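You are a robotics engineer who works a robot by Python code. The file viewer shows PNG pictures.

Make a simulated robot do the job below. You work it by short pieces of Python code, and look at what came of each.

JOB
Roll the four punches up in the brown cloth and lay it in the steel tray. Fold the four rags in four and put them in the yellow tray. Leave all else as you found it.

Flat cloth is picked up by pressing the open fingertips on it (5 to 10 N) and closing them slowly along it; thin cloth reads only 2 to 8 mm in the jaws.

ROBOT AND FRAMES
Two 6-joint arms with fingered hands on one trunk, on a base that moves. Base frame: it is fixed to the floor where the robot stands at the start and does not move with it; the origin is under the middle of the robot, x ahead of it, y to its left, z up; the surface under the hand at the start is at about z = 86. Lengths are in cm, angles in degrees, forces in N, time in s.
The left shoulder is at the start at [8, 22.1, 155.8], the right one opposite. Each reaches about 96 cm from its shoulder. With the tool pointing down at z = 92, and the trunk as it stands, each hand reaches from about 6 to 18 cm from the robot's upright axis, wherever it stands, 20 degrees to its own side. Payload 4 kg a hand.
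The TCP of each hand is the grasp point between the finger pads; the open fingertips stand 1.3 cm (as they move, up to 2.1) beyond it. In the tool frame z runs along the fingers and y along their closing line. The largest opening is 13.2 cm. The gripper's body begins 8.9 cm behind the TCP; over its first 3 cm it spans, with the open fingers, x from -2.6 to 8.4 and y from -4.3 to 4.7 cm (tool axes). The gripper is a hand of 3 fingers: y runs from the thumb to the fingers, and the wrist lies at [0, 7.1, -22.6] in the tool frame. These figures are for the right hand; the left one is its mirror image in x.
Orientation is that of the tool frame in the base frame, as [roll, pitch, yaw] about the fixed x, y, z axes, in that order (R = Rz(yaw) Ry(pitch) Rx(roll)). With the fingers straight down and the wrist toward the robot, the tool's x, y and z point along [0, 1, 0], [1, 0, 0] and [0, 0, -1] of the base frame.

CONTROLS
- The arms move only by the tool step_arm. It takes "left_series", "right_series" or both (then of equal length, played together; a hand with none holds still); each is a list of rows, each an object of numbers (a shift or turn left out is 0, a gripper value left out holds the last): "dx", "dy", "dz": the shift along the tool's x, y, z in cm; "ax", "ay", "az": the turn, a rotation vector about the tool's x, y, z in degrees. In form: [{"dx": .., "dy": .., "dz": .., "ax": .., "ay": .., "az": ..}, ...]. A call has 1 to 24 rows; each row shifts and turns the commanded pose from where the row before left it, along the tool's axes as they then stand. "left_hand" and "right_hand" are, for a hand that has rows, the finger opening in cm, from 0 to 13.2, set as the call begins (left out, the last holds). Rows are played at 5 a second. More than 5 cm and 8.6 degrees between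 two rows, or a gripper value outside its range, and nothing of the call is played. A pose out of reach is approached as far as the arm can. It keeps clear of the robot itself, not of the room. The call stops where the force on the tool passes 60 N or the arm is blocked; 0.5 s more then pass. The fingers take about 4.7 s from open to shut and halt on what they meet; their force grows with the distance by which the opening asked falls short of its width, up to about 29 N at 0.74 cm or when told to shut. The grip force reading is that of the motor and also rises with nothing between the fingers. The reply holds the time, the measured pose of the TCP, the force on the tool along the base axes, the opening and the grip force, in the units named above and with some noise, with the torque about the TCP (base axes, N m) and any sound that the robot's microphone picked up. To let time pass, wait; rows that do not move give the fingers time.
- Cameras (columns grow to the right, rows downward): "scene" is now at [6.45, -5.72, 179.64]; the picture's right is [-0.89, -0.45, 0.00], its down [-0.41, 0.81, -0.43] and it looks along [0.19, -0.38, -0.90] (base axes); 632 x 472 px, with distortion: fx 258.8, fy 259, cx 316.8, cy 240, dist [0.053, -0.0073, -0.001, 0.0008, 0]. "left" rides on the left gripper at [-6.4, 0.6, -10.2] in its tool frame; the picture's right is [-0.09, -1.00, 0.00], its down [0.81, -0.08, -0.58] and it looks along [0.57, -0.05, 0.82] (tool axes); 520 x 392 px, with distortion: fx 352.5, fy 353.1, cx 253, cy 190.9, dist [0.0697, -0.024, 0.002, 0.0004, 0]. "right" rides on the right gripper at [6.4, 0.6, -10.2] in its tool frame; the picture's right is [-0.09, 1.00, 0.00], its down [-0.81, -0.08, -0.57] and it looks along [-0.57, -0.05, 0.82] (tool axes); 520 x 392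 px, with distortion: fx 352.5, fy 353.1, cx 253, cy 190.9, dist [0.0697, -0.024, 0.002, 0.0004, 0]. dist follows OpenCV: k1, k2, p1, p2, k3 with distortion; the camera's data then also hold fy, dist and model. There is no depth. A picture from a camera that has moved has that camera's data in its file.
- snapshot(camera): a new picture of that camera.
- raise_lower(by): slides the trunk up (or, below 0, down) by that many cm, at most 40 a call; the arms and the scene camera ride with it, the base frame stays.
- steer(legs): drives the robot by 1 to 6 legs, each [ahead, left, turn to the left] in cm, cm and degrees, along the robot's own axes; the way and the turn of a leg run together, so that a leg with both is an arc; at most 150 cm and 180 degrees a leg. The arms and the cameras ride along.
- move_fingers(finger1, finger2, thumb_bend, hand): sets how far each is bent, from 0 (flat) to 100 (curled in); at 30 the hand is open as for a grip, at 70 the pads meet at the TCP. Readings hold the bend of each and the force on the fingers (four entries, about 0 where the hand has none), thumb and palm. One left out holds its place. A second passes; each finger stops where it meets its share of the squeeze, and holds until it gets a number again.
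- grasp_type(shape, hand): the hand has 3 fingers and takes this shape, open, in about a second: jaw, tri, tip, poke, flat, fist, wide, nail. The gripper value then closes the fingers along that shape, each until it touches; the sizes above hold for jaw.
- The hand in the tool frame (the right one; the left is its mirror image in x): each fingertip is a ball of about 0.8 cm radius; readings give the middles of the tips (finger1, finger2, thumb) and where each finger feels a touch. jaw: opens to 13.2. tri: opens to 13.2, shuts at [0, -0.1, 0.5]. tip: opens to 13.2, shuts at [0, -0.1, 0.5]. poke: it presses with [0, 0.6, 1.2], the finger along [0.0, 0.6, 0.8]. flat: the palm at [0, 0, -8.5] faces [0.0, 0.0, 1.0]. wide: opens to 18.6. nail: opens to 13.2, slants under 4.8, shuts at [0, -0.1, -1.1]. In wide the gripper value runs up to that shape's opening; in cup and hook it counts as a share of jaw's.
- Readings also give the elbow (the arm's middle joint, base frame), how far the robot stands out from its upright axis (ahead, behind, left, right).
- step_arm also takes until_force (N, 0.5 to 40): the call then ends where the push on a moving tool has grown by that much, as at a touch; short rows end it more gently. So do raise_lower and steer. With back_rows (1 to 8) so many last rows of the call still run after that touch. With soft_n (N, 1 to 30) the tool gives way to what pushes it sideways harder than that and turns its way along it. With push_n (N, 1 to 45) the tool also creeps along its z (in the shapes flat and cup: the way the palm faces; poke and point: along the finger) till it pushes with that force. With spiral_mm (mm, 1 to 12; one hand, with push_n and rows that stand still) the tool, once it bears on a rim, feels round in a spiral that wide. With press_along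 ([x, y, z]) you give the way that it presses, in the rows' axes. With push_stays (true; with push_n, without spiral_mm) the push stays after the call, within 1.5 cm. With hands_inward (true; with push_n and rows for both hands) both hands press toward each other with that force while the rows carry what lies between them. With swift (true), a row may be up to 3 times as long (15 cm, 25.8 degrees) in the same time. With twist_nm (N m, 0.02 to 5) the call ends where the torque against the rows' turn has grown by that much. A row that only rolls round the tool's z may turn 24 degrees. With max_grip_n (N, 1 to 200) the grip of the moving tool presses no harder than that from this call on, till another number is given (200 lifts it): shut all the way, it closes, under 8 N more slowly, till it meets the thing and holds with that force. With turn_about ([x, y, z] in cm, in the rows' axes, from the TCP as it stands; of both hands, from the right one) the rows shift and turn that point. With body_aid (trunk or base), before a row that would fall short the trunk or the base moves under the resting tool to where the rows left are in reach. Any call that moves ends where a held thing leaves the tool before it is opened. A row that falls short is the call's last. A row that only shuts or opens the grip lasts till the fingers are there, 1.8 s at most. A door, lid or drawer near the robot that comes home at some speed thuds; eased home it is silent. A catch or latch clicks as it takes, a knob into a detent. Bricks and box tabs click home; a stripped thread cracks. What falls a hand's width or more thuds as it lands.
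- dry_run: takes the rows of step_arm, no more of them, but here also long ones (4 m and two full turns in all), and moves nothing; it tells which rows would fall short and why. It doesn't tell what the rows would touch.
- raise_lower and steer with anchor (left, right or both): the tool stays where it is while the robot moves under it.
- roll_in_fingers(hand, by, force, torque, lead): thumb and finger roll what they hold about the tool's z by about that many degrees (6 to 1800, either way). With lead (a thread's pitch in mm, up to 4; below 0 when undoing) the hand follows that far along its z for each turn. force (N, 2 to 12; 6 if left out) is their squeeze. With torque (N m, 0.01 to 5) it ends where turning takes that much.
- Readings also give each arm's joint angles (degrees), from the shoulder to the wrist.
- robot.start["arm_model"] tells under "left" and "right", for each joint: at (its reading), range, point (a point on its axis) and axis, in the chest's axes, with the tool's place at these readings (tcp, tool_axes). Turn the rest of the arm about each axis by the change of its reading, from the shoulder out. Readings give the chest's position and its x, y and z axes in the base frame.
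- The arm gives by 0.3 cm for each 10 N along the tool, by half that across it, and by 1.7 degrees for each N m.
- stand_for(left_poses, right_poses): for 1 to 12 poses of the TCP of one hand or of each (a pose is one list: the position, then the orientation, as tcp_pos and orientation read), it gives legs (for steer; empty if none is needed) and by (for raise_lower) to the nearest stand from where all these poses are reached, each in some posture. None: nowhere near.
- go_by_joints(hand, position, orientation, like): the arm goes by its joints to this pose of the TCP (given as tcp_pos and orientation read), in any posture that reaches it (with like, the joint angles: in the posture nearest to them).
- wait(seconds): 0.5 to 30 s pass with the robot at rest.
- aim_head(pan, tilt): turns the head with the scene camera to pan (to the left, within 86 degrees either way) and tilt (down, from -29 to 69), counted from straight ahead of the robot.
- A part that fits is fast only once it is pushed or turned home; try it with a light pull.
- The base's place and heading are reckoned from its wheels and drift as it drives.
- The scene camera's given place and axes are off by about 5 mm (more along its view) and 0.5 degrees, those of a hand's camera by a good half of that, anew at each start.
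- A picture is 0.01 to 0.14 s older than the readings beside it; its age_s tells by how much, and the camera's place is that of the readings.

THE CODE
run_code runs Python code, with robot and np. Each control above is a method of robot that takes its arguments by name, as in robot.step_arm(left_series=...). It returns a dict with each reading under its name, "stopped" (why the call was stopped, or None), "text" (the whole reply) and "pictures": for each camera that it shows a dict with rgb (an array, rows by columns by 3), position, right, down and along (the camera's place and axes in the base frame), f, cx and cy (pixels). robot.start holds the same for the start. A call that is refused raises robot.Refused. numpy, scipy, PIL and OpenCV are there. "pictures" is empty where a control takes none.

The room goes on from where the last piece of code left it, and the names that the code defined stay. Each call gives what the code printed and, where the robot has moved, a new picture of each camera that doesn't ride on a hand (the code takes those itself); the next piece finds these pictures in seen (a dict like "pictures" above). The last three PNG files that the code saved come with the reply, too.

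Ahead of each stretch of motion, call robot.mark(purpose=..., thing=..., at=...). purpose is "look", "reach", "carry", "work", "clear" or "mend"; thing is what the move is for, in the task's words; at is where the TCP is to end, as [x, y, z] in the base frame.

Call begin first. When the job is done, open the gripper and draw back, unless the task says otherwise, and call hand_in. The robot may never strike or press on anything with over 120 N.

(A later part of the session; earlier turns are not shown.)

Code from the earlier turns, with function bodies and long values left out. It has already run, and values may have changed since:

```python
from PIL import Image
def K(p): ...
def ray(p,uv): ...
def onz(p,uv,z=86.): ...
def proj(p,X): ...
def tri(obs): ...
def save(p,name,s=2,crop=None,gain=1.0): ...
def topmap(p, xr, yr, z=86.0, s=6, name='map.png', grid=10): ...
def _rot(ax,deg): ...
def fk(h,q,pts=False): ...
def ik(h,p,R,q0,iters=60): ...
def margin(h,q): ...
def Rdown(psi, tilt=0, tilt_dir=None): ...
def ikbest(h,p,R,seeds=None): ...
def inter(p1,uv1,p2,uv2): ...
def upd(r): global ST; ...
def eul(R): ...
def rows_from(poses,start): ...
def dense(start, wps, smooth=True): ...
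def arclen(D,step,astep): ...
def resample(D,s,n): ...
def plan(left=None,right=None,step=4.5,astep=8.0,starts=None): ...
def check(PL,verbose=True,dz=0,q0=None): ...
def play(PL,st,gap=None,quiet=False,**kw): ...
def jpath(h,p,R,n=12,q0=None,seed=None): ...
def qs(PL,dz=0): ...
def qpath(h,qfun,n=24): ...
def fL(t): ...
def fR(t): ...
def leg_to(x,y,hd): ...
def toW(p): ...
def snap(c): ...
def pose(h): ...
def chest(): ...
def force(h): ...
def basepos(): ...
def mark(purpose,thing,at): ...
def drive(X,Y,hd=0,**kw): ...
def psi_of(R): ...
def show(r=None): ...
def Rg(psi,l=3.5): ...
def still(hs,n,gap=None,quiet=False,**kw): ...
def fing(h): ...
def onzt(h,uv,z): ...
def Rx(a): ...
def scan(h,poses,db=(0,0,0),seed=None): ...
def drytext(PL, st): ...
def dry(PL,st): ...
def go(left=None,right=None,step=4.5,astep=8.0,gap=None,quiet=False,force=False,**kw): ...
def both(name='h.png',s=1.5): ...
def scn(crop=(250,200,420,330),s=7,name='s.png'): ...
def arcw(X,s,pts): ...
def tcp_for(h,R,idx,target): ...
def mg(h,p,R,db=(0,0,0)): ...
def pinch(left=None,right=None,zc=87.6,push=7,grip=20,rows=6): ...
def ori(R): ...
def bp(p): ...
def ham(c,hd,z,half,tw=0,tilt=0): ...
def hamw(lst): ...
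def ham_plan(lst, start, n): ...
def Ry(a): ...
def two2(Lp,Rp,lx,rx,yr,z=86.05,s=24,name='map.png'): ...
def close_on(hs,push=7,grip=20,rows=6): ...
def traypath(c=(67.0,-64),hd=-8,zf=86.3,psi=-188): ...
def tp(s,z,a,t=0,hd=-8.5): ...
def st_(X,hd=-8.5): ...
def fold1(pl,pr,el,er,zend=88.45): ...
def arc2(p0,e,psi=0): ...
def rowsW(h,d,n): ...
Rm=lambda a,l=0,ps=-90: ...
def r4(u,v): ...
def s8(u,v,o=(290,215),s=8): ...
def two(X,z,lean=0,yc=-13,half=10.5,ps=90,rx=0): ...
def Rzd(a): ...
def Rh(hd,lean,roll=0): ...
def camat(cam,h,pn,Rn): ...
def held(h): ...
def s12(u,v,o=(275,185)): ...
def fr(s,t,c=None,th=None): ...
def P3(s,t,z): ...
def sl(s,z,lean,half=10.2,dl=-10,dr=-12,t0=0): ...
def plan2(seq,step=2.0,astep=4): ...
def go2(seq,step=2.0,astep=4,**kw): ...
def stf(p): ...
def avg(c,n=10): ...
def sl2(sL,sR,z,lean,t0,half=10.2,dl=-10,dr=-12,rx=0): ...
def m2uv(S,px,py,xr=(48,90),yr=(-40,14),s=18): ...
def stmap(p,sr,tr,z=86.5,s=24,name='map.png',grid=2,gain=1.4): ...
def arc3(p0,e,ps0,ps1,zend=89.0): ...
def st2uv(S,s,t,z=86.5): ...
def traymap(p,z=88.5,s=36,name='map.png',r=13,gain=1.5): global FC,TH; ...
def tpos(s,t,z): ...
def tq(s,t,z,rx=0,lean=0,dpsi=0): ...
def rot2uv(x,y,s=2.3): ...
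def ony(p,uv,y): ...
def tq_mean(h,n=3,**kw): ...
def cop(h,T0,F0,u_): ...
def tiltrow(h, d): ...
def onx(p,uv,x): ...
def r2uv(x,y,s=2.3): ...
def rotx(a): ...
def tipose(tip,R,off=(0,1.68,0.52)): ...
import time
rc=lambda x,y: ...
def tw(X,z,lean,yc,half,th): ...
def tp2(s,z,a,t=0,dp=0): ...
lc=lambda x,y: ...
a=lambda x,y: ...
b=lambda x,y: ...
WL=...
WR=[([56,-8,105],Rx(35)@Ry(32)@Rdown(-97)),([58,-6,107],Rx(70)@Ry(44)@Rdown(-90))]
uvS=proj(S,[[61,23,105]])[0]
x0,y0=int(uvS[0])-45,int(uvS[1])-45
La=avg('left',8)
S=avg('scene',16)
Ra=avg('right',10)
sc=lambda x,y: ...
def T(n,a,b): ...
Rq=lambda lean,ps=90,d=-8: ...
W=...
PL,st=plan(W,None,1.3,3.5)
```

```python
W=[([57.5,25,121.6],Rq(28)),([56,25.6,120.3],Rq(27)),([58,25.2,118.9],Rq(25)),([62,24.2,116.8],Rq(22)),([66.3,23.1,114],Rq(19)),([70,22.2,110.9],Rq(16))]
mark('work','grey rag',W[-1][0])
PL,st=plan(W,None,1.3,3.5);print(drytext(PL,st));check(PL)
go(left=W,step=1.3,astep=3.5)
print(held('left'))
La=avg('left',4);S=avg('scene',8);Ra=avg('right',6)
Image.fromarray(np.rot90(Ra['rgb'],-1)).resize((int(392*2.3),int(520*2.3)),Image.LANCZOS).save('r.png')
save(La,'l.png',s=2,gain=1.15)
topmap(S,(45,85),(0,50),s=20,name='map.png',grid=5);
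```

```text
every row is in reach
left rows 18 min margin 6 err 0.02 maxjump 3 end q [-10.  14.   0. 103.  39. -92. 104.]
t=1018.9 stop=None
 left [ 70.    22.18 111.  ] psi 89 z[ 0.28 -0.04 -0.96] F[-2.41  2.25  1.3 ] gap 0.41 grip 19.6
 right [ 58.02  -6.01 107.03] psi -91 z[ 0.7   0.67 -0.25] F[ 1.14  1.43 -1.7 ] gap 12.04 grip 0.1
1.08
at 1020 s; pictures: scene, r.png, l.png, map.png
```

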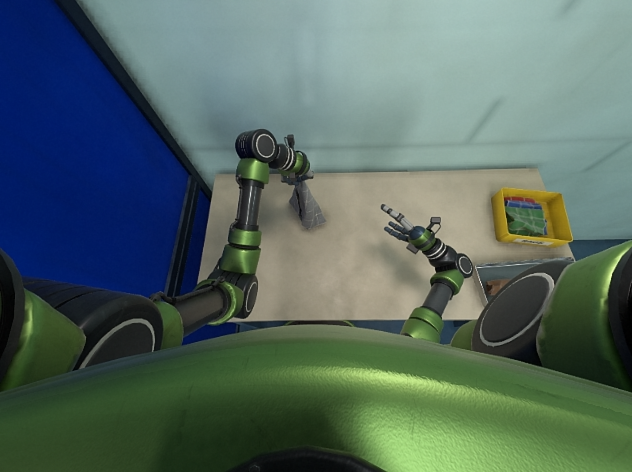

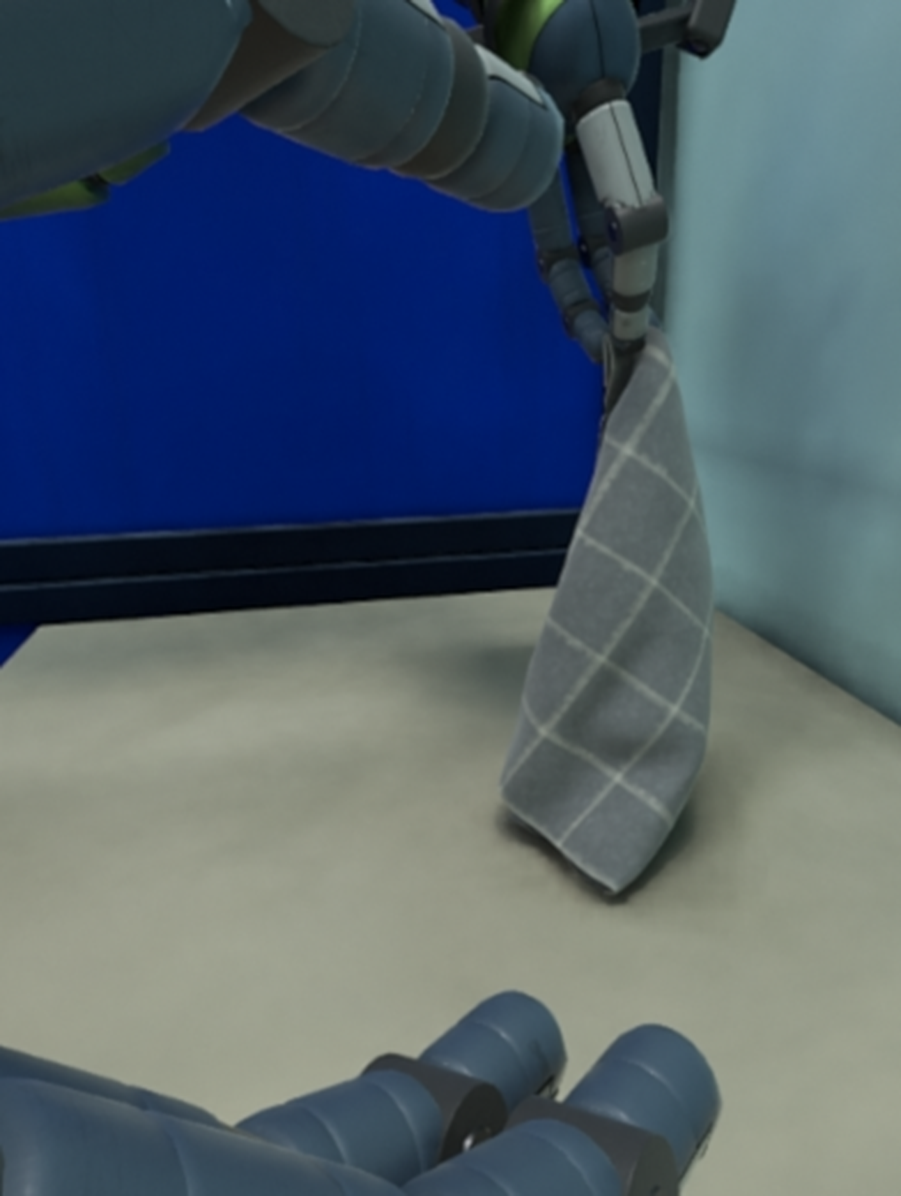

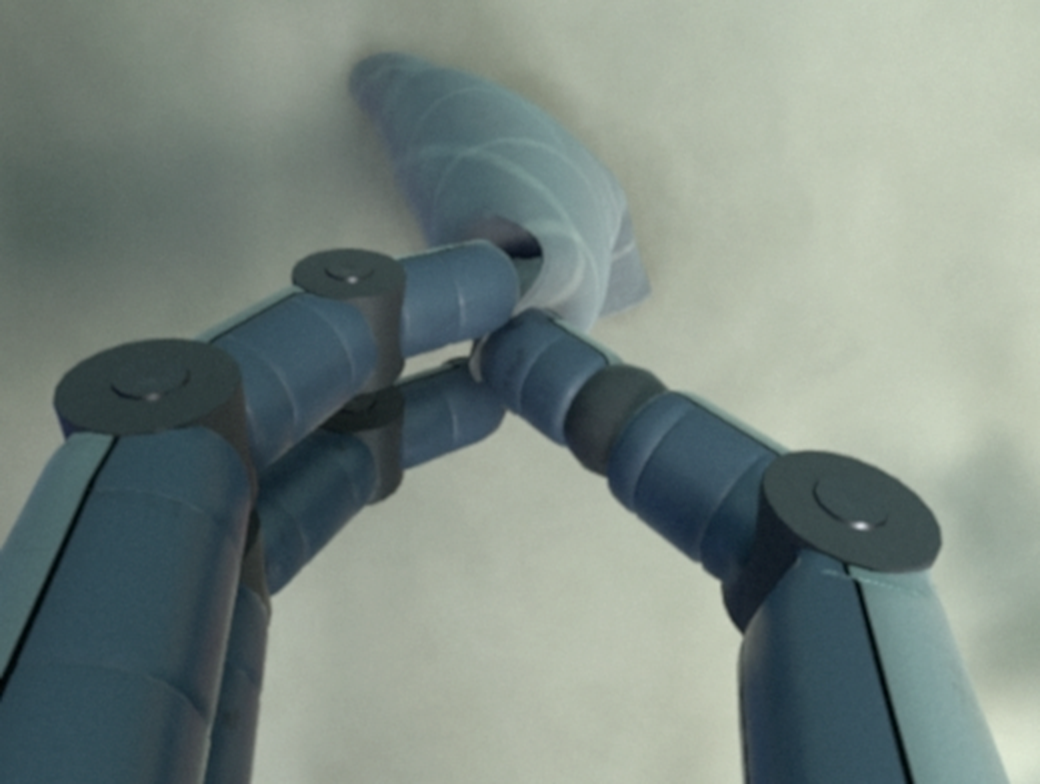

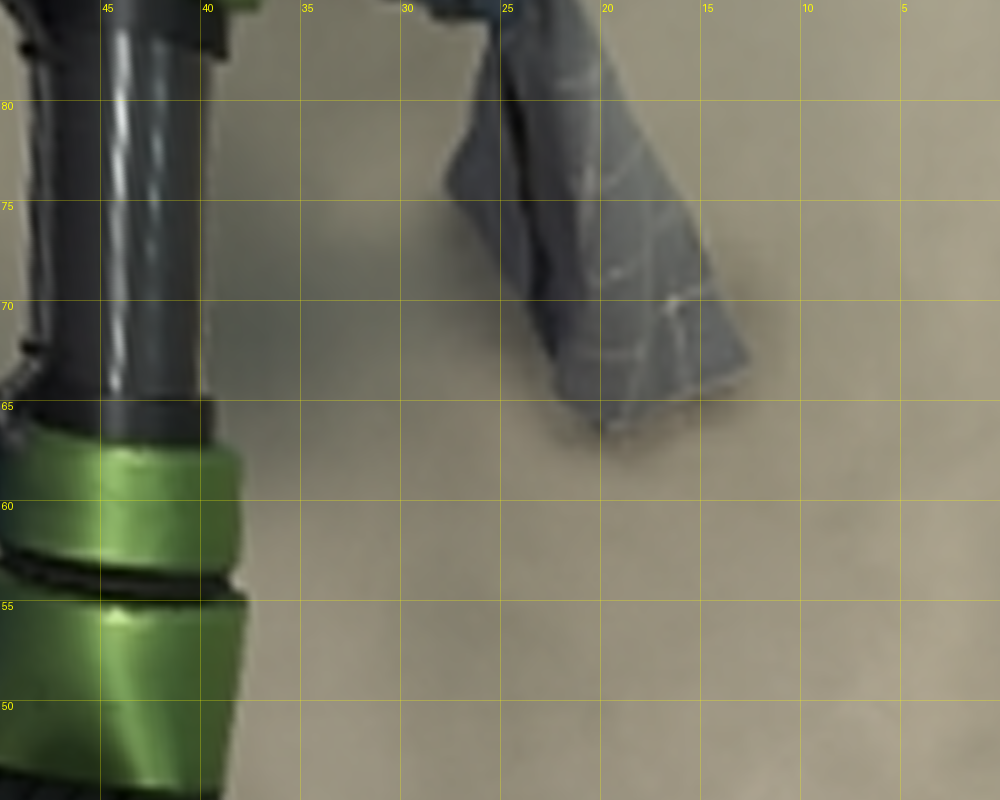

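```python
W=[([66,20.6,111.2],Rq(17,96)),([61.5,18.6,111.2],Rq(19,104))]
mark('work','grey rag',W[-1][0])
PL,st=plan(W,None,1.1,3);print(drytext(PL,st));check(PL)
go(left=W,step=1.1,astep=3)
time.sleep(0.8)
La=avg('left',4);S=avg('scene',12);Ra=avg('right',6)
Image.fromarray(np.rot90(Ra['rgb'],-1)).resize((int(392*2.3),int(520*2.3)),Image.LANCZOS).save('r.png')
save(La,'l.png',s=2,gain=1.15)
topmap(S,(48,82),(0,40),s=26,name='map.png',grid=5);
```

```text
every row is in reach
left rows 9 min margin 24 err 0.01 maxjump 2 end q [-20.  -1.   0. 120.  30. -78. 122.]
t=1022.7 stop=None
 left [ 61.53  18.61 111.22] psi 103 z[ 0.32 -0.04 -0.95] F[-1.25  2.07  0.4 ] gap 0.41 grip 20.2
 right [ 58.01  -6.02 107.03] psi -90 z[ 0.7   0.67 -0.25] F[ 0.83  1.71 -1.6 ] gap 12.04 grip 0.0
at 1024 s; pictures: scene, r.png, l.png, map.png
```

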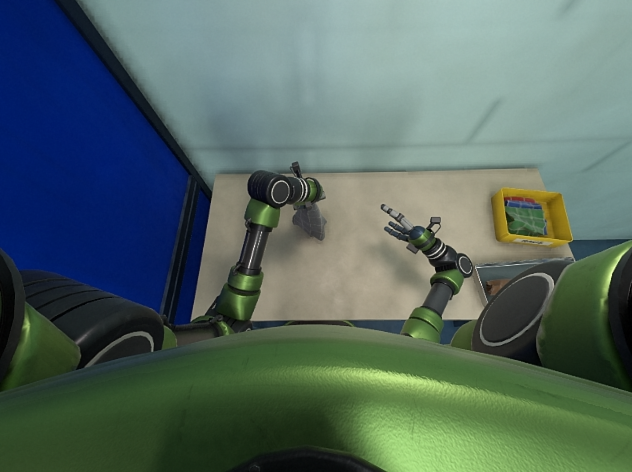

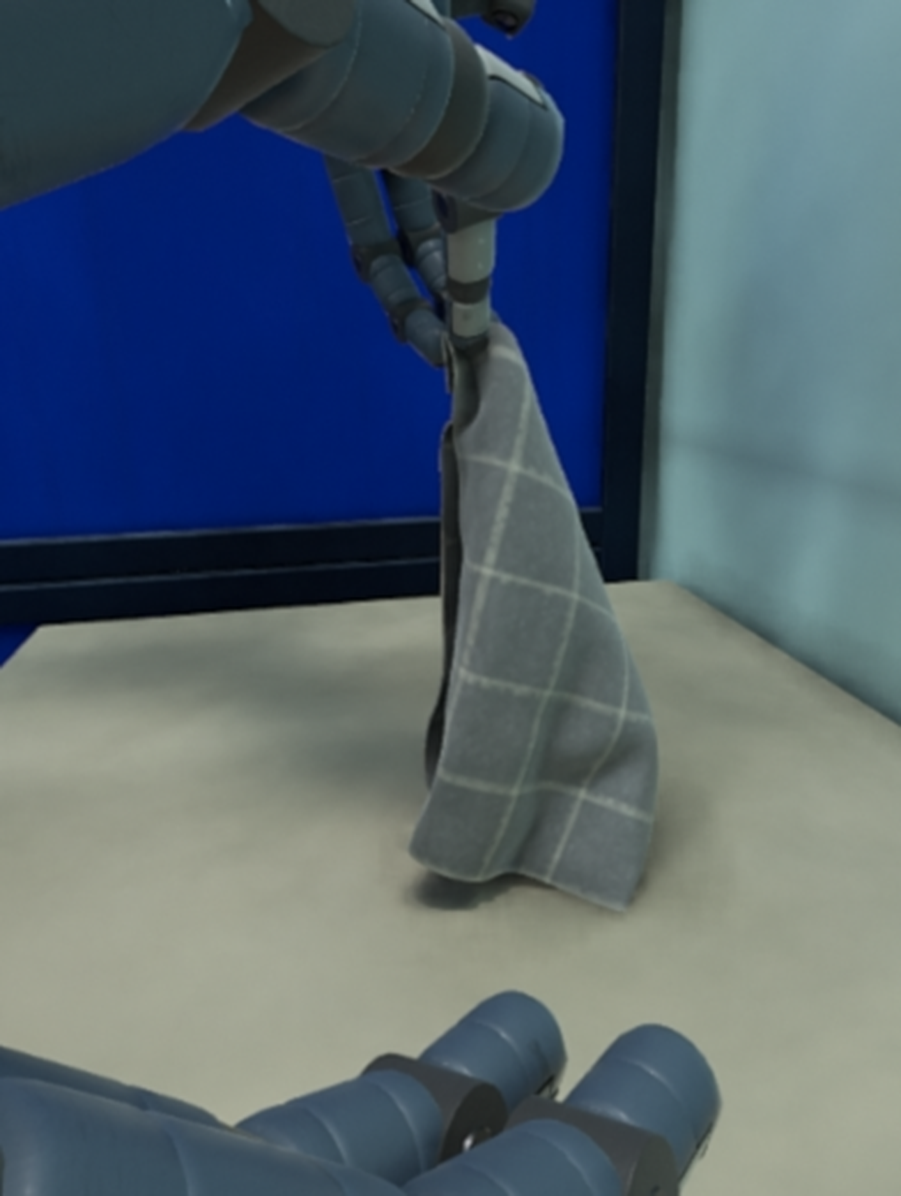

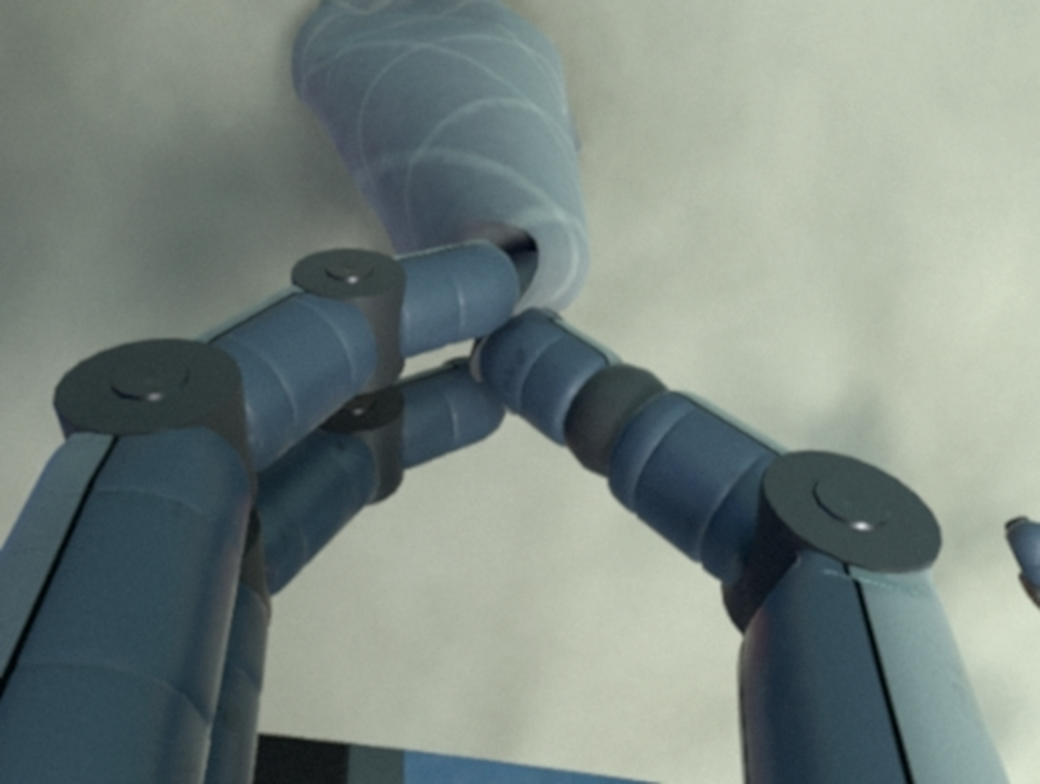

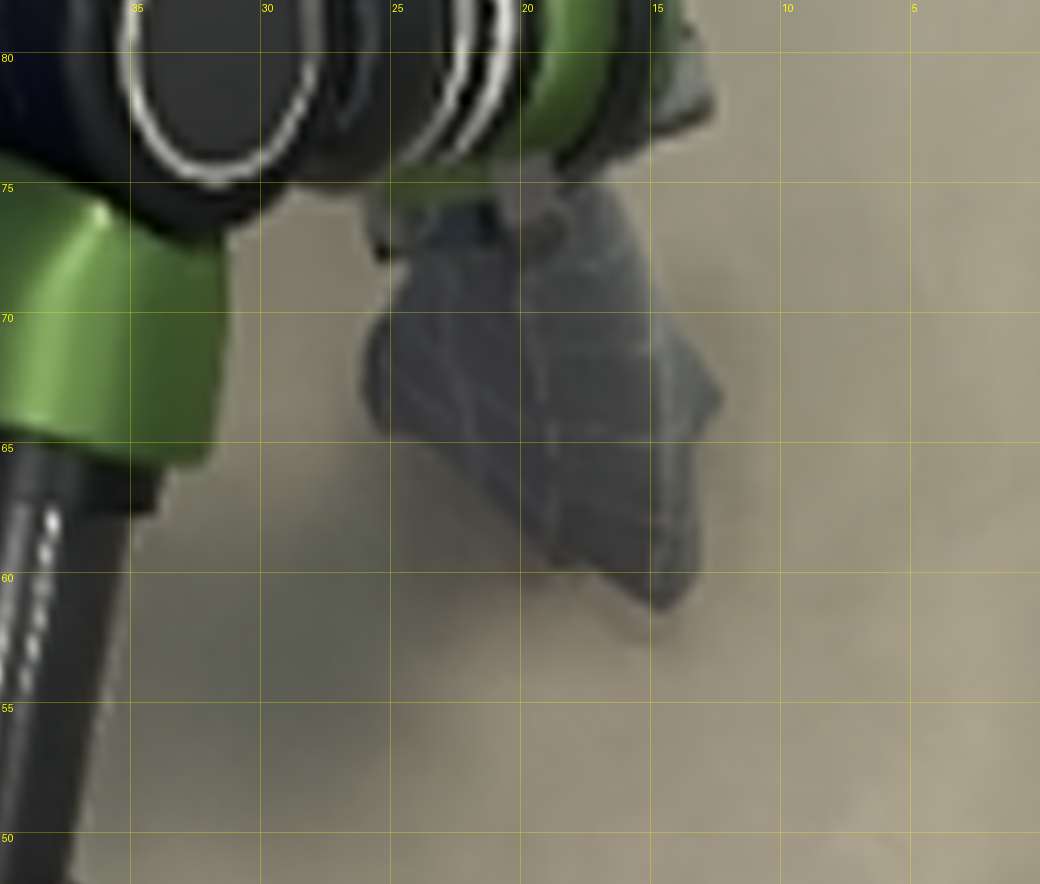

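```python
W=[([60,15,111.2],Rq(19,118,-10)),([59.5,10.5,111.0],Rq(19,134,-14))]
mark('work','grey rag',W[-1][0])
PL,st=plan(W,None,1.1,3.5);print(drytext(PL,st));check(PL)
go(left=W,step=1.1,astep=3.5)
time.sleep(0.8)
La=avg('left',4);S=avg('scene',12);Ra=avg('right',6)
Image.fromarray(np.rot90(Ra['rgb'],-1)).resize((int(392*2.3),int(520*2.3)),Image.LANCZOS).save('r.png')
save(La,'l.png',s=2,gain=1.15)
topmap(S,(48,82),(-5,35),s=26,name='map.png',grid=5);
```

```text
every row is in reach
left rows 9 min margin 5 err 0.00 maxjump 6 end q [-37.  -2.   0. 118.   1. -60. 167.]
t=1026.0 stop=None
 left [ 59.49  10.47 110.96] psi 132 z[ 0.32 -0.08 -0.94] F[-0.32  0.86 -0.1 ] gap 0.41 grip 19.8
 right [ 58.    -6.03 107.03] psi -90 z[ 0.7   0.67 -0.25] F[ 0.84  1.93 -1.6 ] gap 12.04 grip 0.1
at 1027 s; pictures: scene, r.png, l.png, map.png
```

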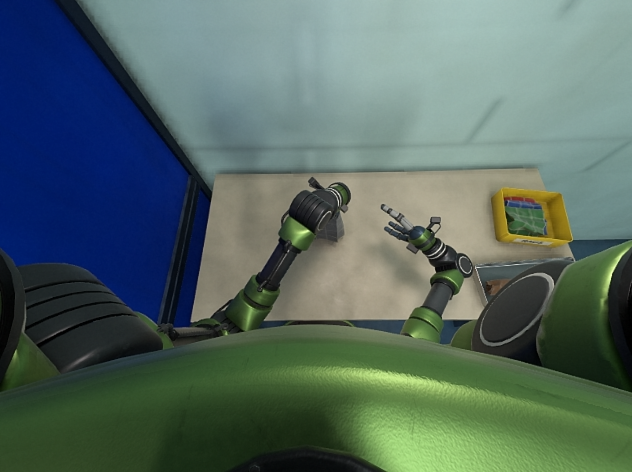

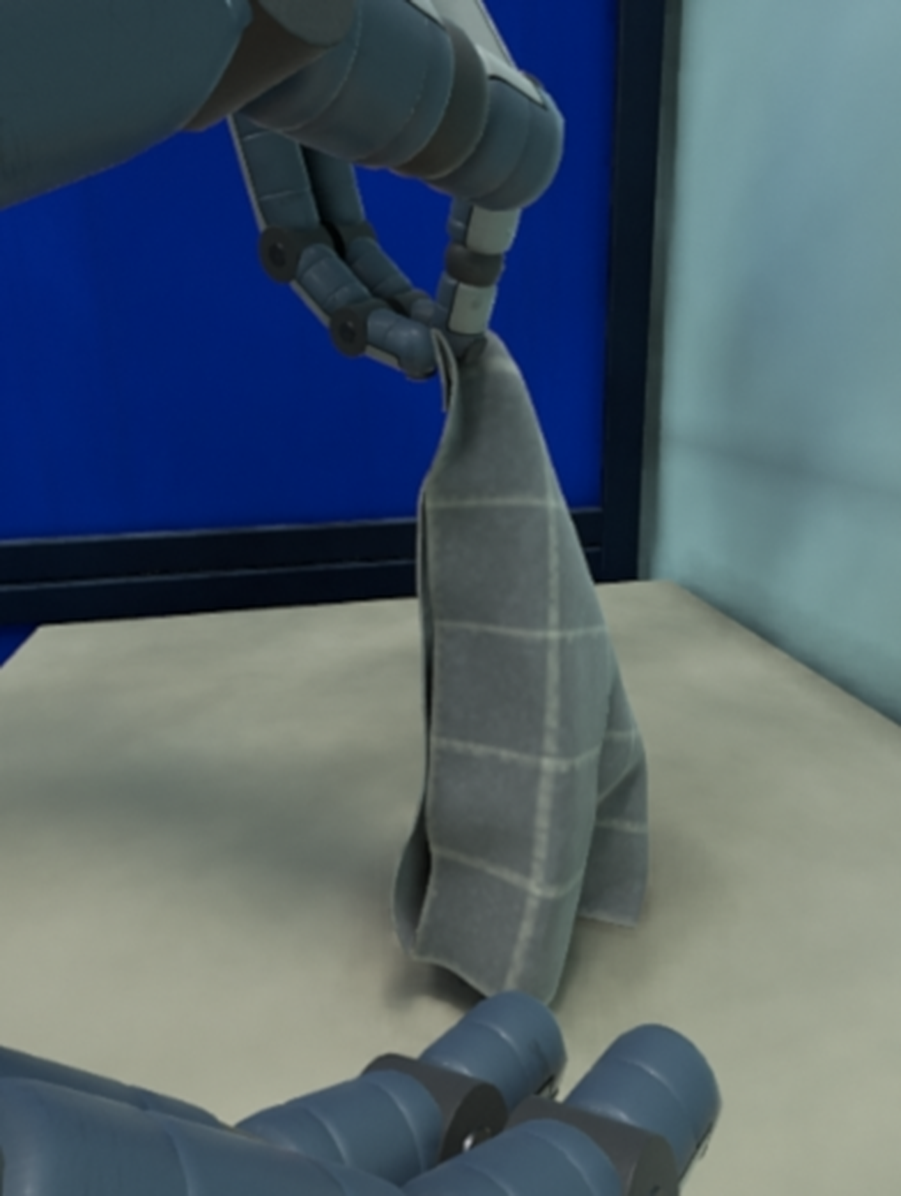

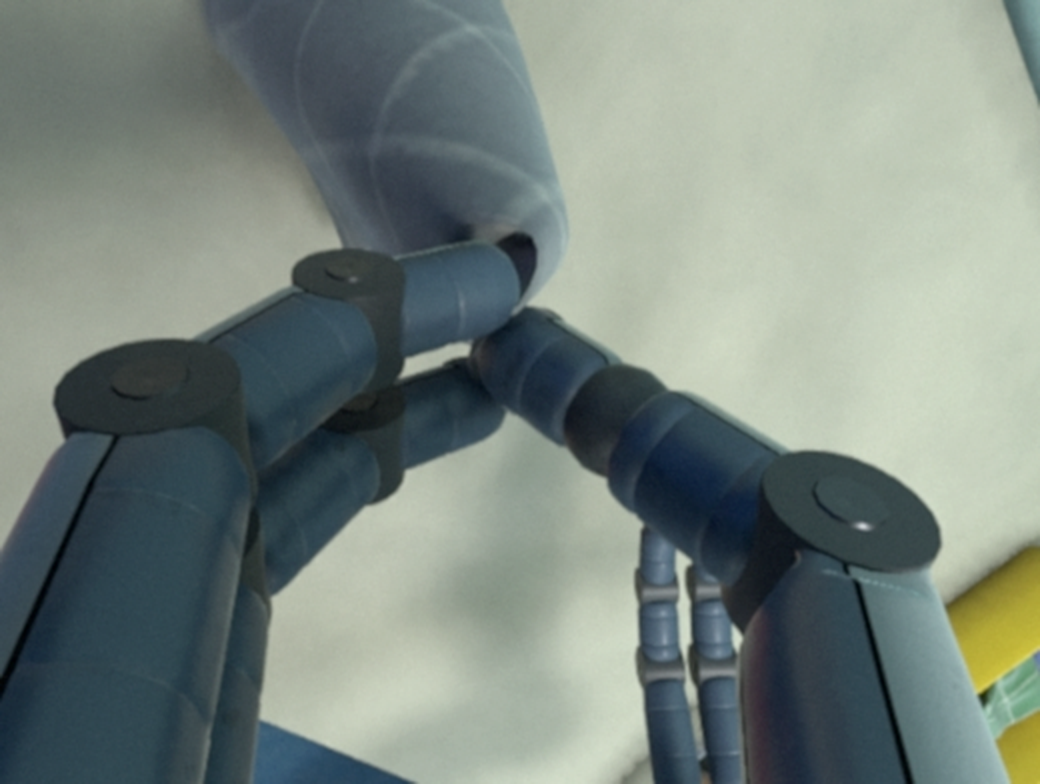

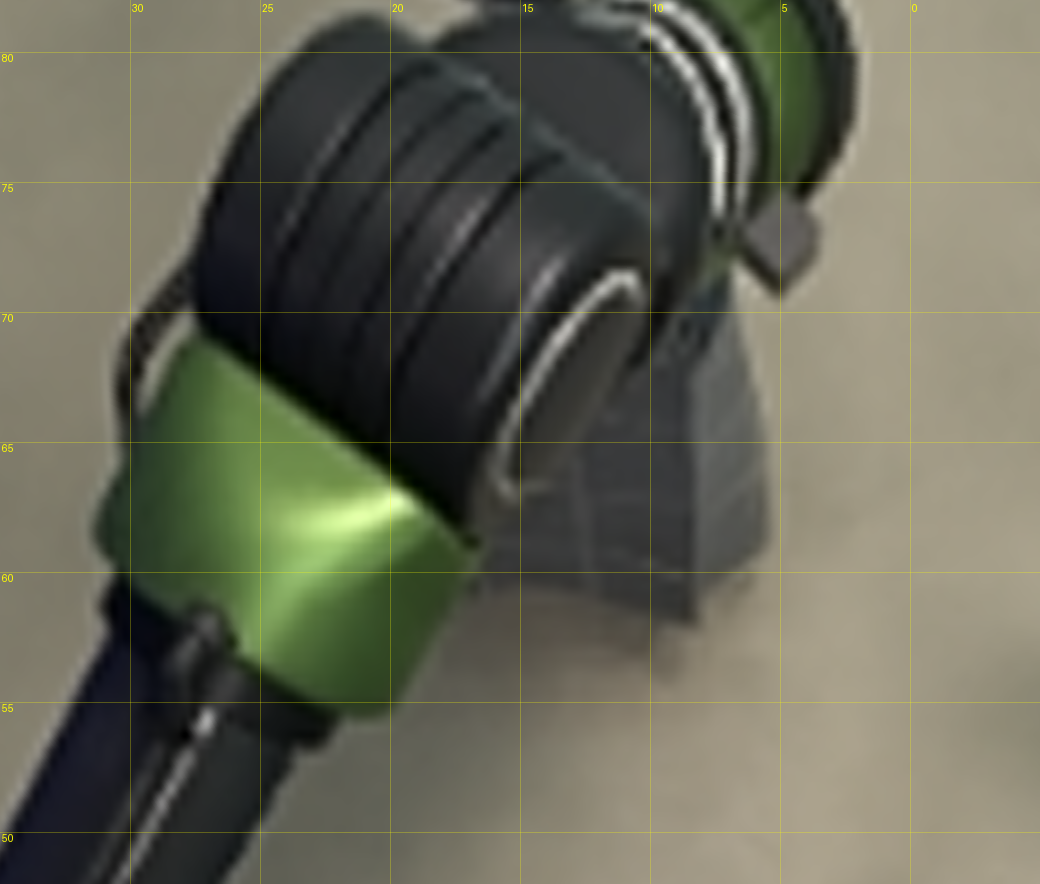

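```python
W=[([59.8,11.2,108.9],Rq(18,126,-12)),([60.8,14,106.6],Rq(16,116,-8)),([62.3,18.5,102.8],Rq(12,100,0)),([64,23.3,98.3],Rq(6,84,0)),([65,26,95.5],Rdown(76))]
mark('work','grey rag',W[-1][0])
PL,st=plan(W,None,1.2,4);print(drytext(PL,st));check(PL)
go(left=W,step=1.2,astep=4)
print(held('left'))
La=avg('left',4);S=avg('scene',12);Ra=avg('right',8)
Image.fromarray(np.rot90(Ra['rgb'],-1)).resize((int(392*2.3),int(520*2.3)),Image.LANCZOS).save('r.png')
topmap(S,(48,78),(-2,34),s=28,name='map.png',grid=5);
topmap(Ra,(48,78),(-2,30),z=86.3,s=28,name='m2.png',grid=5);
```

```text
every row is in reach
left rows 20 min margin 11 err 0.00 maxjump 6 end q [ -6.  14.   0.  78.  40. -97.  85.]
t=1031.7 stop=None
 left [64.84 26.09 95.49] psi 76 z[-0. -0. -1.] F[-1.73  1.42  2.1 ] gap 0.38 grip 20.0
 right [ 58.02  -5.99 107.03] psi -90 z[ 0.7   0.67 -0.25] F[ 0.5   1.32 -1.7 ] gap 12.04 grip 0.0
1.03
at 1032 s; pictures: scene, r.png, map.png, m2.png
```

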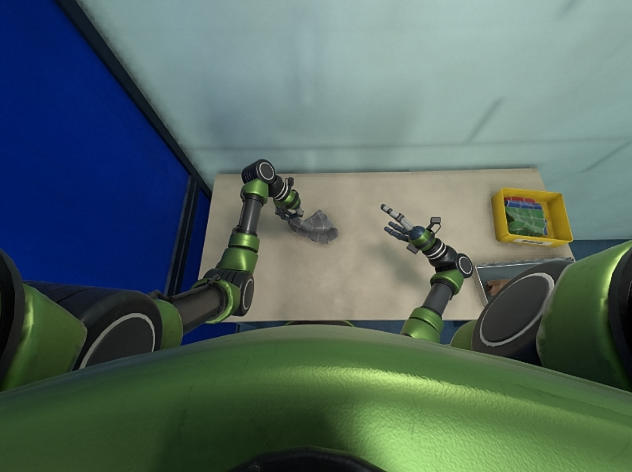

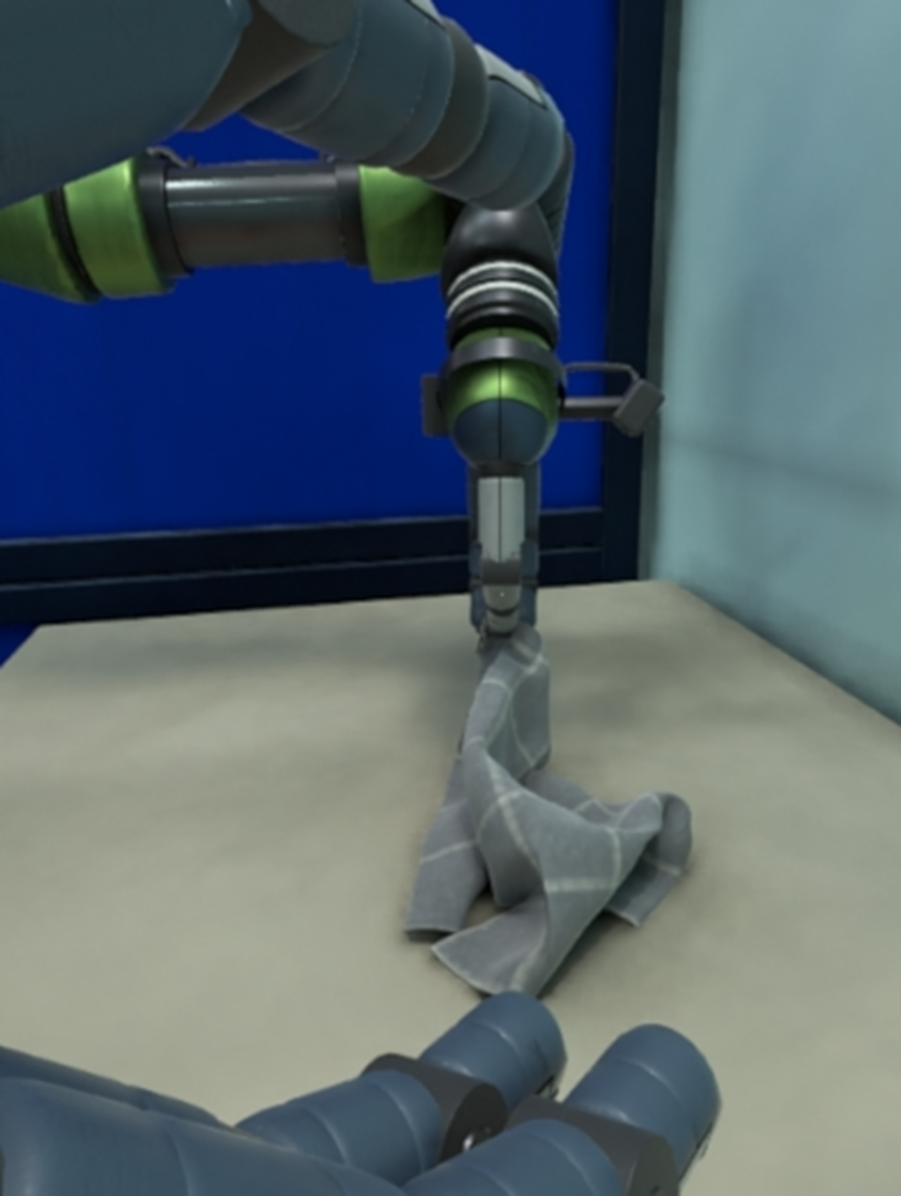

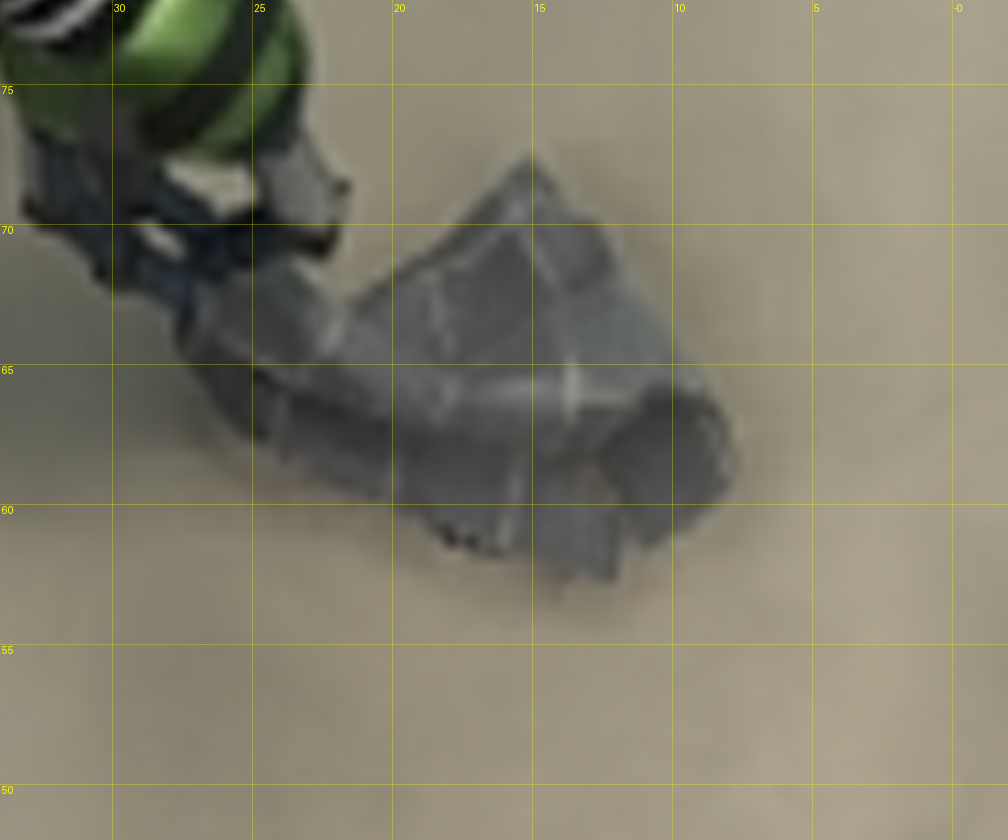

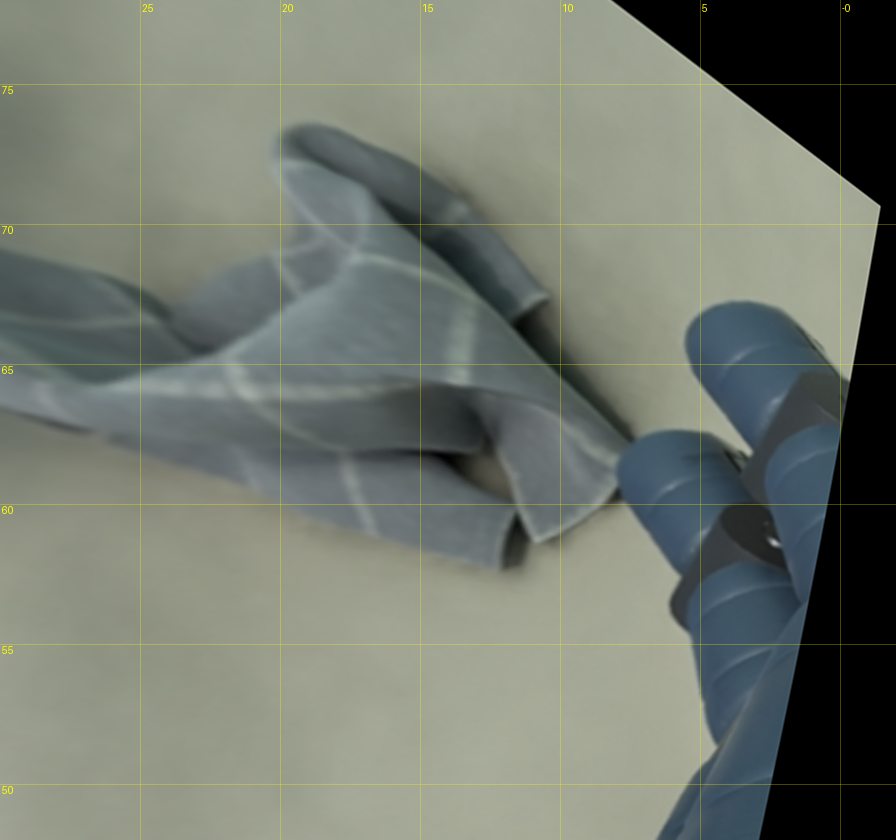

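```python
mark('reach','grey rag corner',[61.5,9,93])
W=[([59.5,-1,102],Rx(42)@Ry(26)@Rdown(-108)),([60.8,5,97],Rx(14)@Ry(8)@Rdown(-132)),([61.6,8.8,93.2],Rdown(-148))]
PL,st=plan(None,W,2.2,5.5);print(drytext(PL,st));check(PL)
go(right=W,step=2.2,astep=5.5,gap={'right':2.1})
Rb=Ra;Ra=avg('right',8)
save(Ra,'r.png',s=2,gain=1.15)
topmap(Ra,(54,70),(3,21),z=86.5,s=50,name='m2.png',grid=2);
```

```text
every row is in reach
right rows 16 min margin 10 err 0.00 maxjump 10 end q [-17.  -1.   0.  93.  12. -53. 162.]
t=1035.6 stop=None
 left [64.83 26.12 95.5 ] psi 76 z[-0. -0. -1.] F[-2.    1.34  1.7 ] gap 0.38 grip 20.0
 right [61.48  8.84 93.28] psi -148 z[ 0.  0. -1.] F[ 0.41 -0.91  0.1 ] gap 2.17 grip 0.1
at 1036 s; pictures: scene, r.png, m2.png
```

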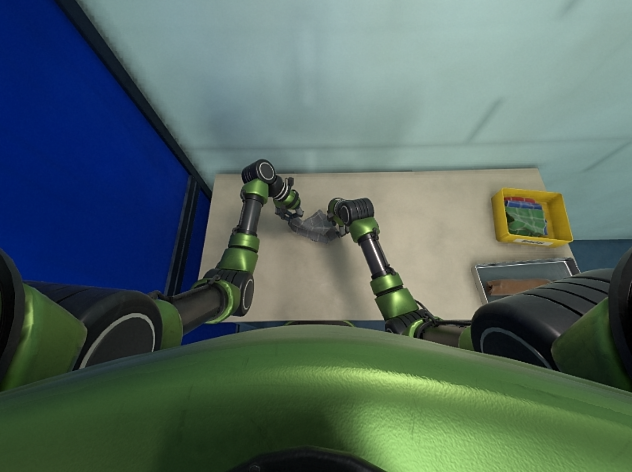

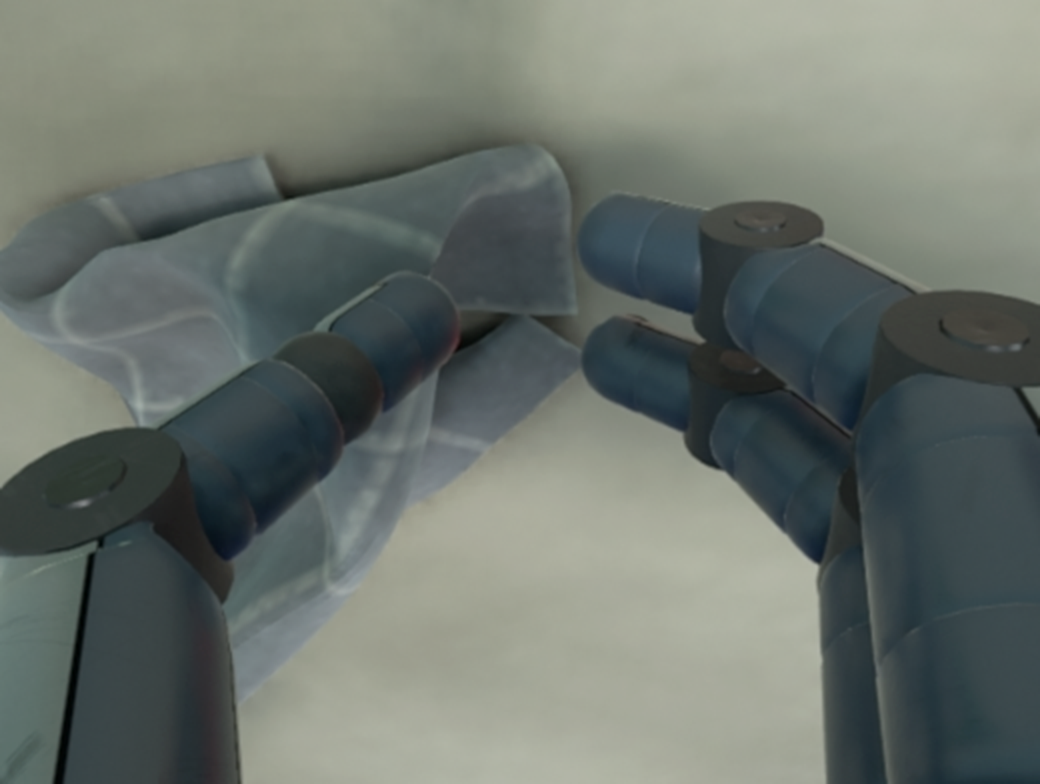

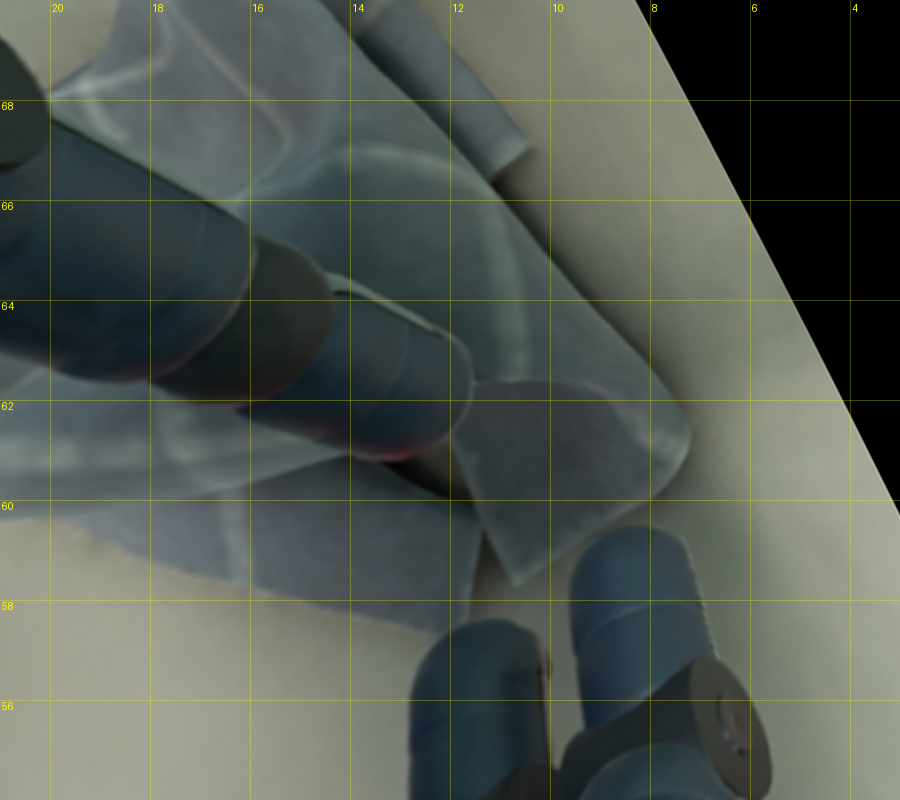

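```python
mark('work','grey rag corner',[60.5,3.5,87.7])
off=(0,-1.98,0.37)
Ra_=Rdown(-146)@rotx(-8);Rm_=Rdown(-128)@rotx(-8);Rb_=Rdown(-108)@rotx(-8)
go(right=[tipose([59.8,9.9,88.6],Ra_,off)],step=1.3,astep=4,quiet=True)
go(right=[tipose([59.8,9.9,87.05],Ra_,off)],step=0.4,quiet=True)
print(force('right'),pose('right')[0])
if force('right')[2]<1.5:
    go(right=[tipose([59.8,9.9,86.93],Ra_,off)],step=0.1,quiet=True);print(force('right'),pose('right')[0]);zz=86.93
else: zz=87.05
go(right=[tipose([60.3,7.6,zz],Rm_,off),tipose([61,5.4,zz],Rb_,off)],step=0.7,astep=4.5,quiet=True)
print(force('right'))
go(right=[tipose([61,5.4,88.4],Rb_,off),([62.3,5.6,92],Rdown(-106))],step=1.3,astep=4)
Ra=avg('right',8);S=avg('scene',8)
save(Ra,'r.png',s=2,gain=1.15)
topmap(Ra,(54,70),(0,18),z=86.4,s=50,name='m2.png',grid=2)
topmap(S,(48,78),(-2,34),s=28,name='map.png',grid=5);
```

```text
[ 0.36 -1.    1.8 ] [58.25  8.84 87.78]
[-0.16  1.57  5.5 ]
t=1042.1 stop=None
 left [64.84 26.12 95.51] psi 76 z[-0. -0. -1.] F[-1.86  1.6   1.7 ] gap 0.38 grip 20.0
 right [62.27  5.58 91.79] psi -106 z[ 0.   -0.01 -1.  ] F[-0.04  0.14 -0.3 ] gap 2.12 grip 0.1
at 1042 s; pictures: scene, r.png, m2.png, map.png
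```

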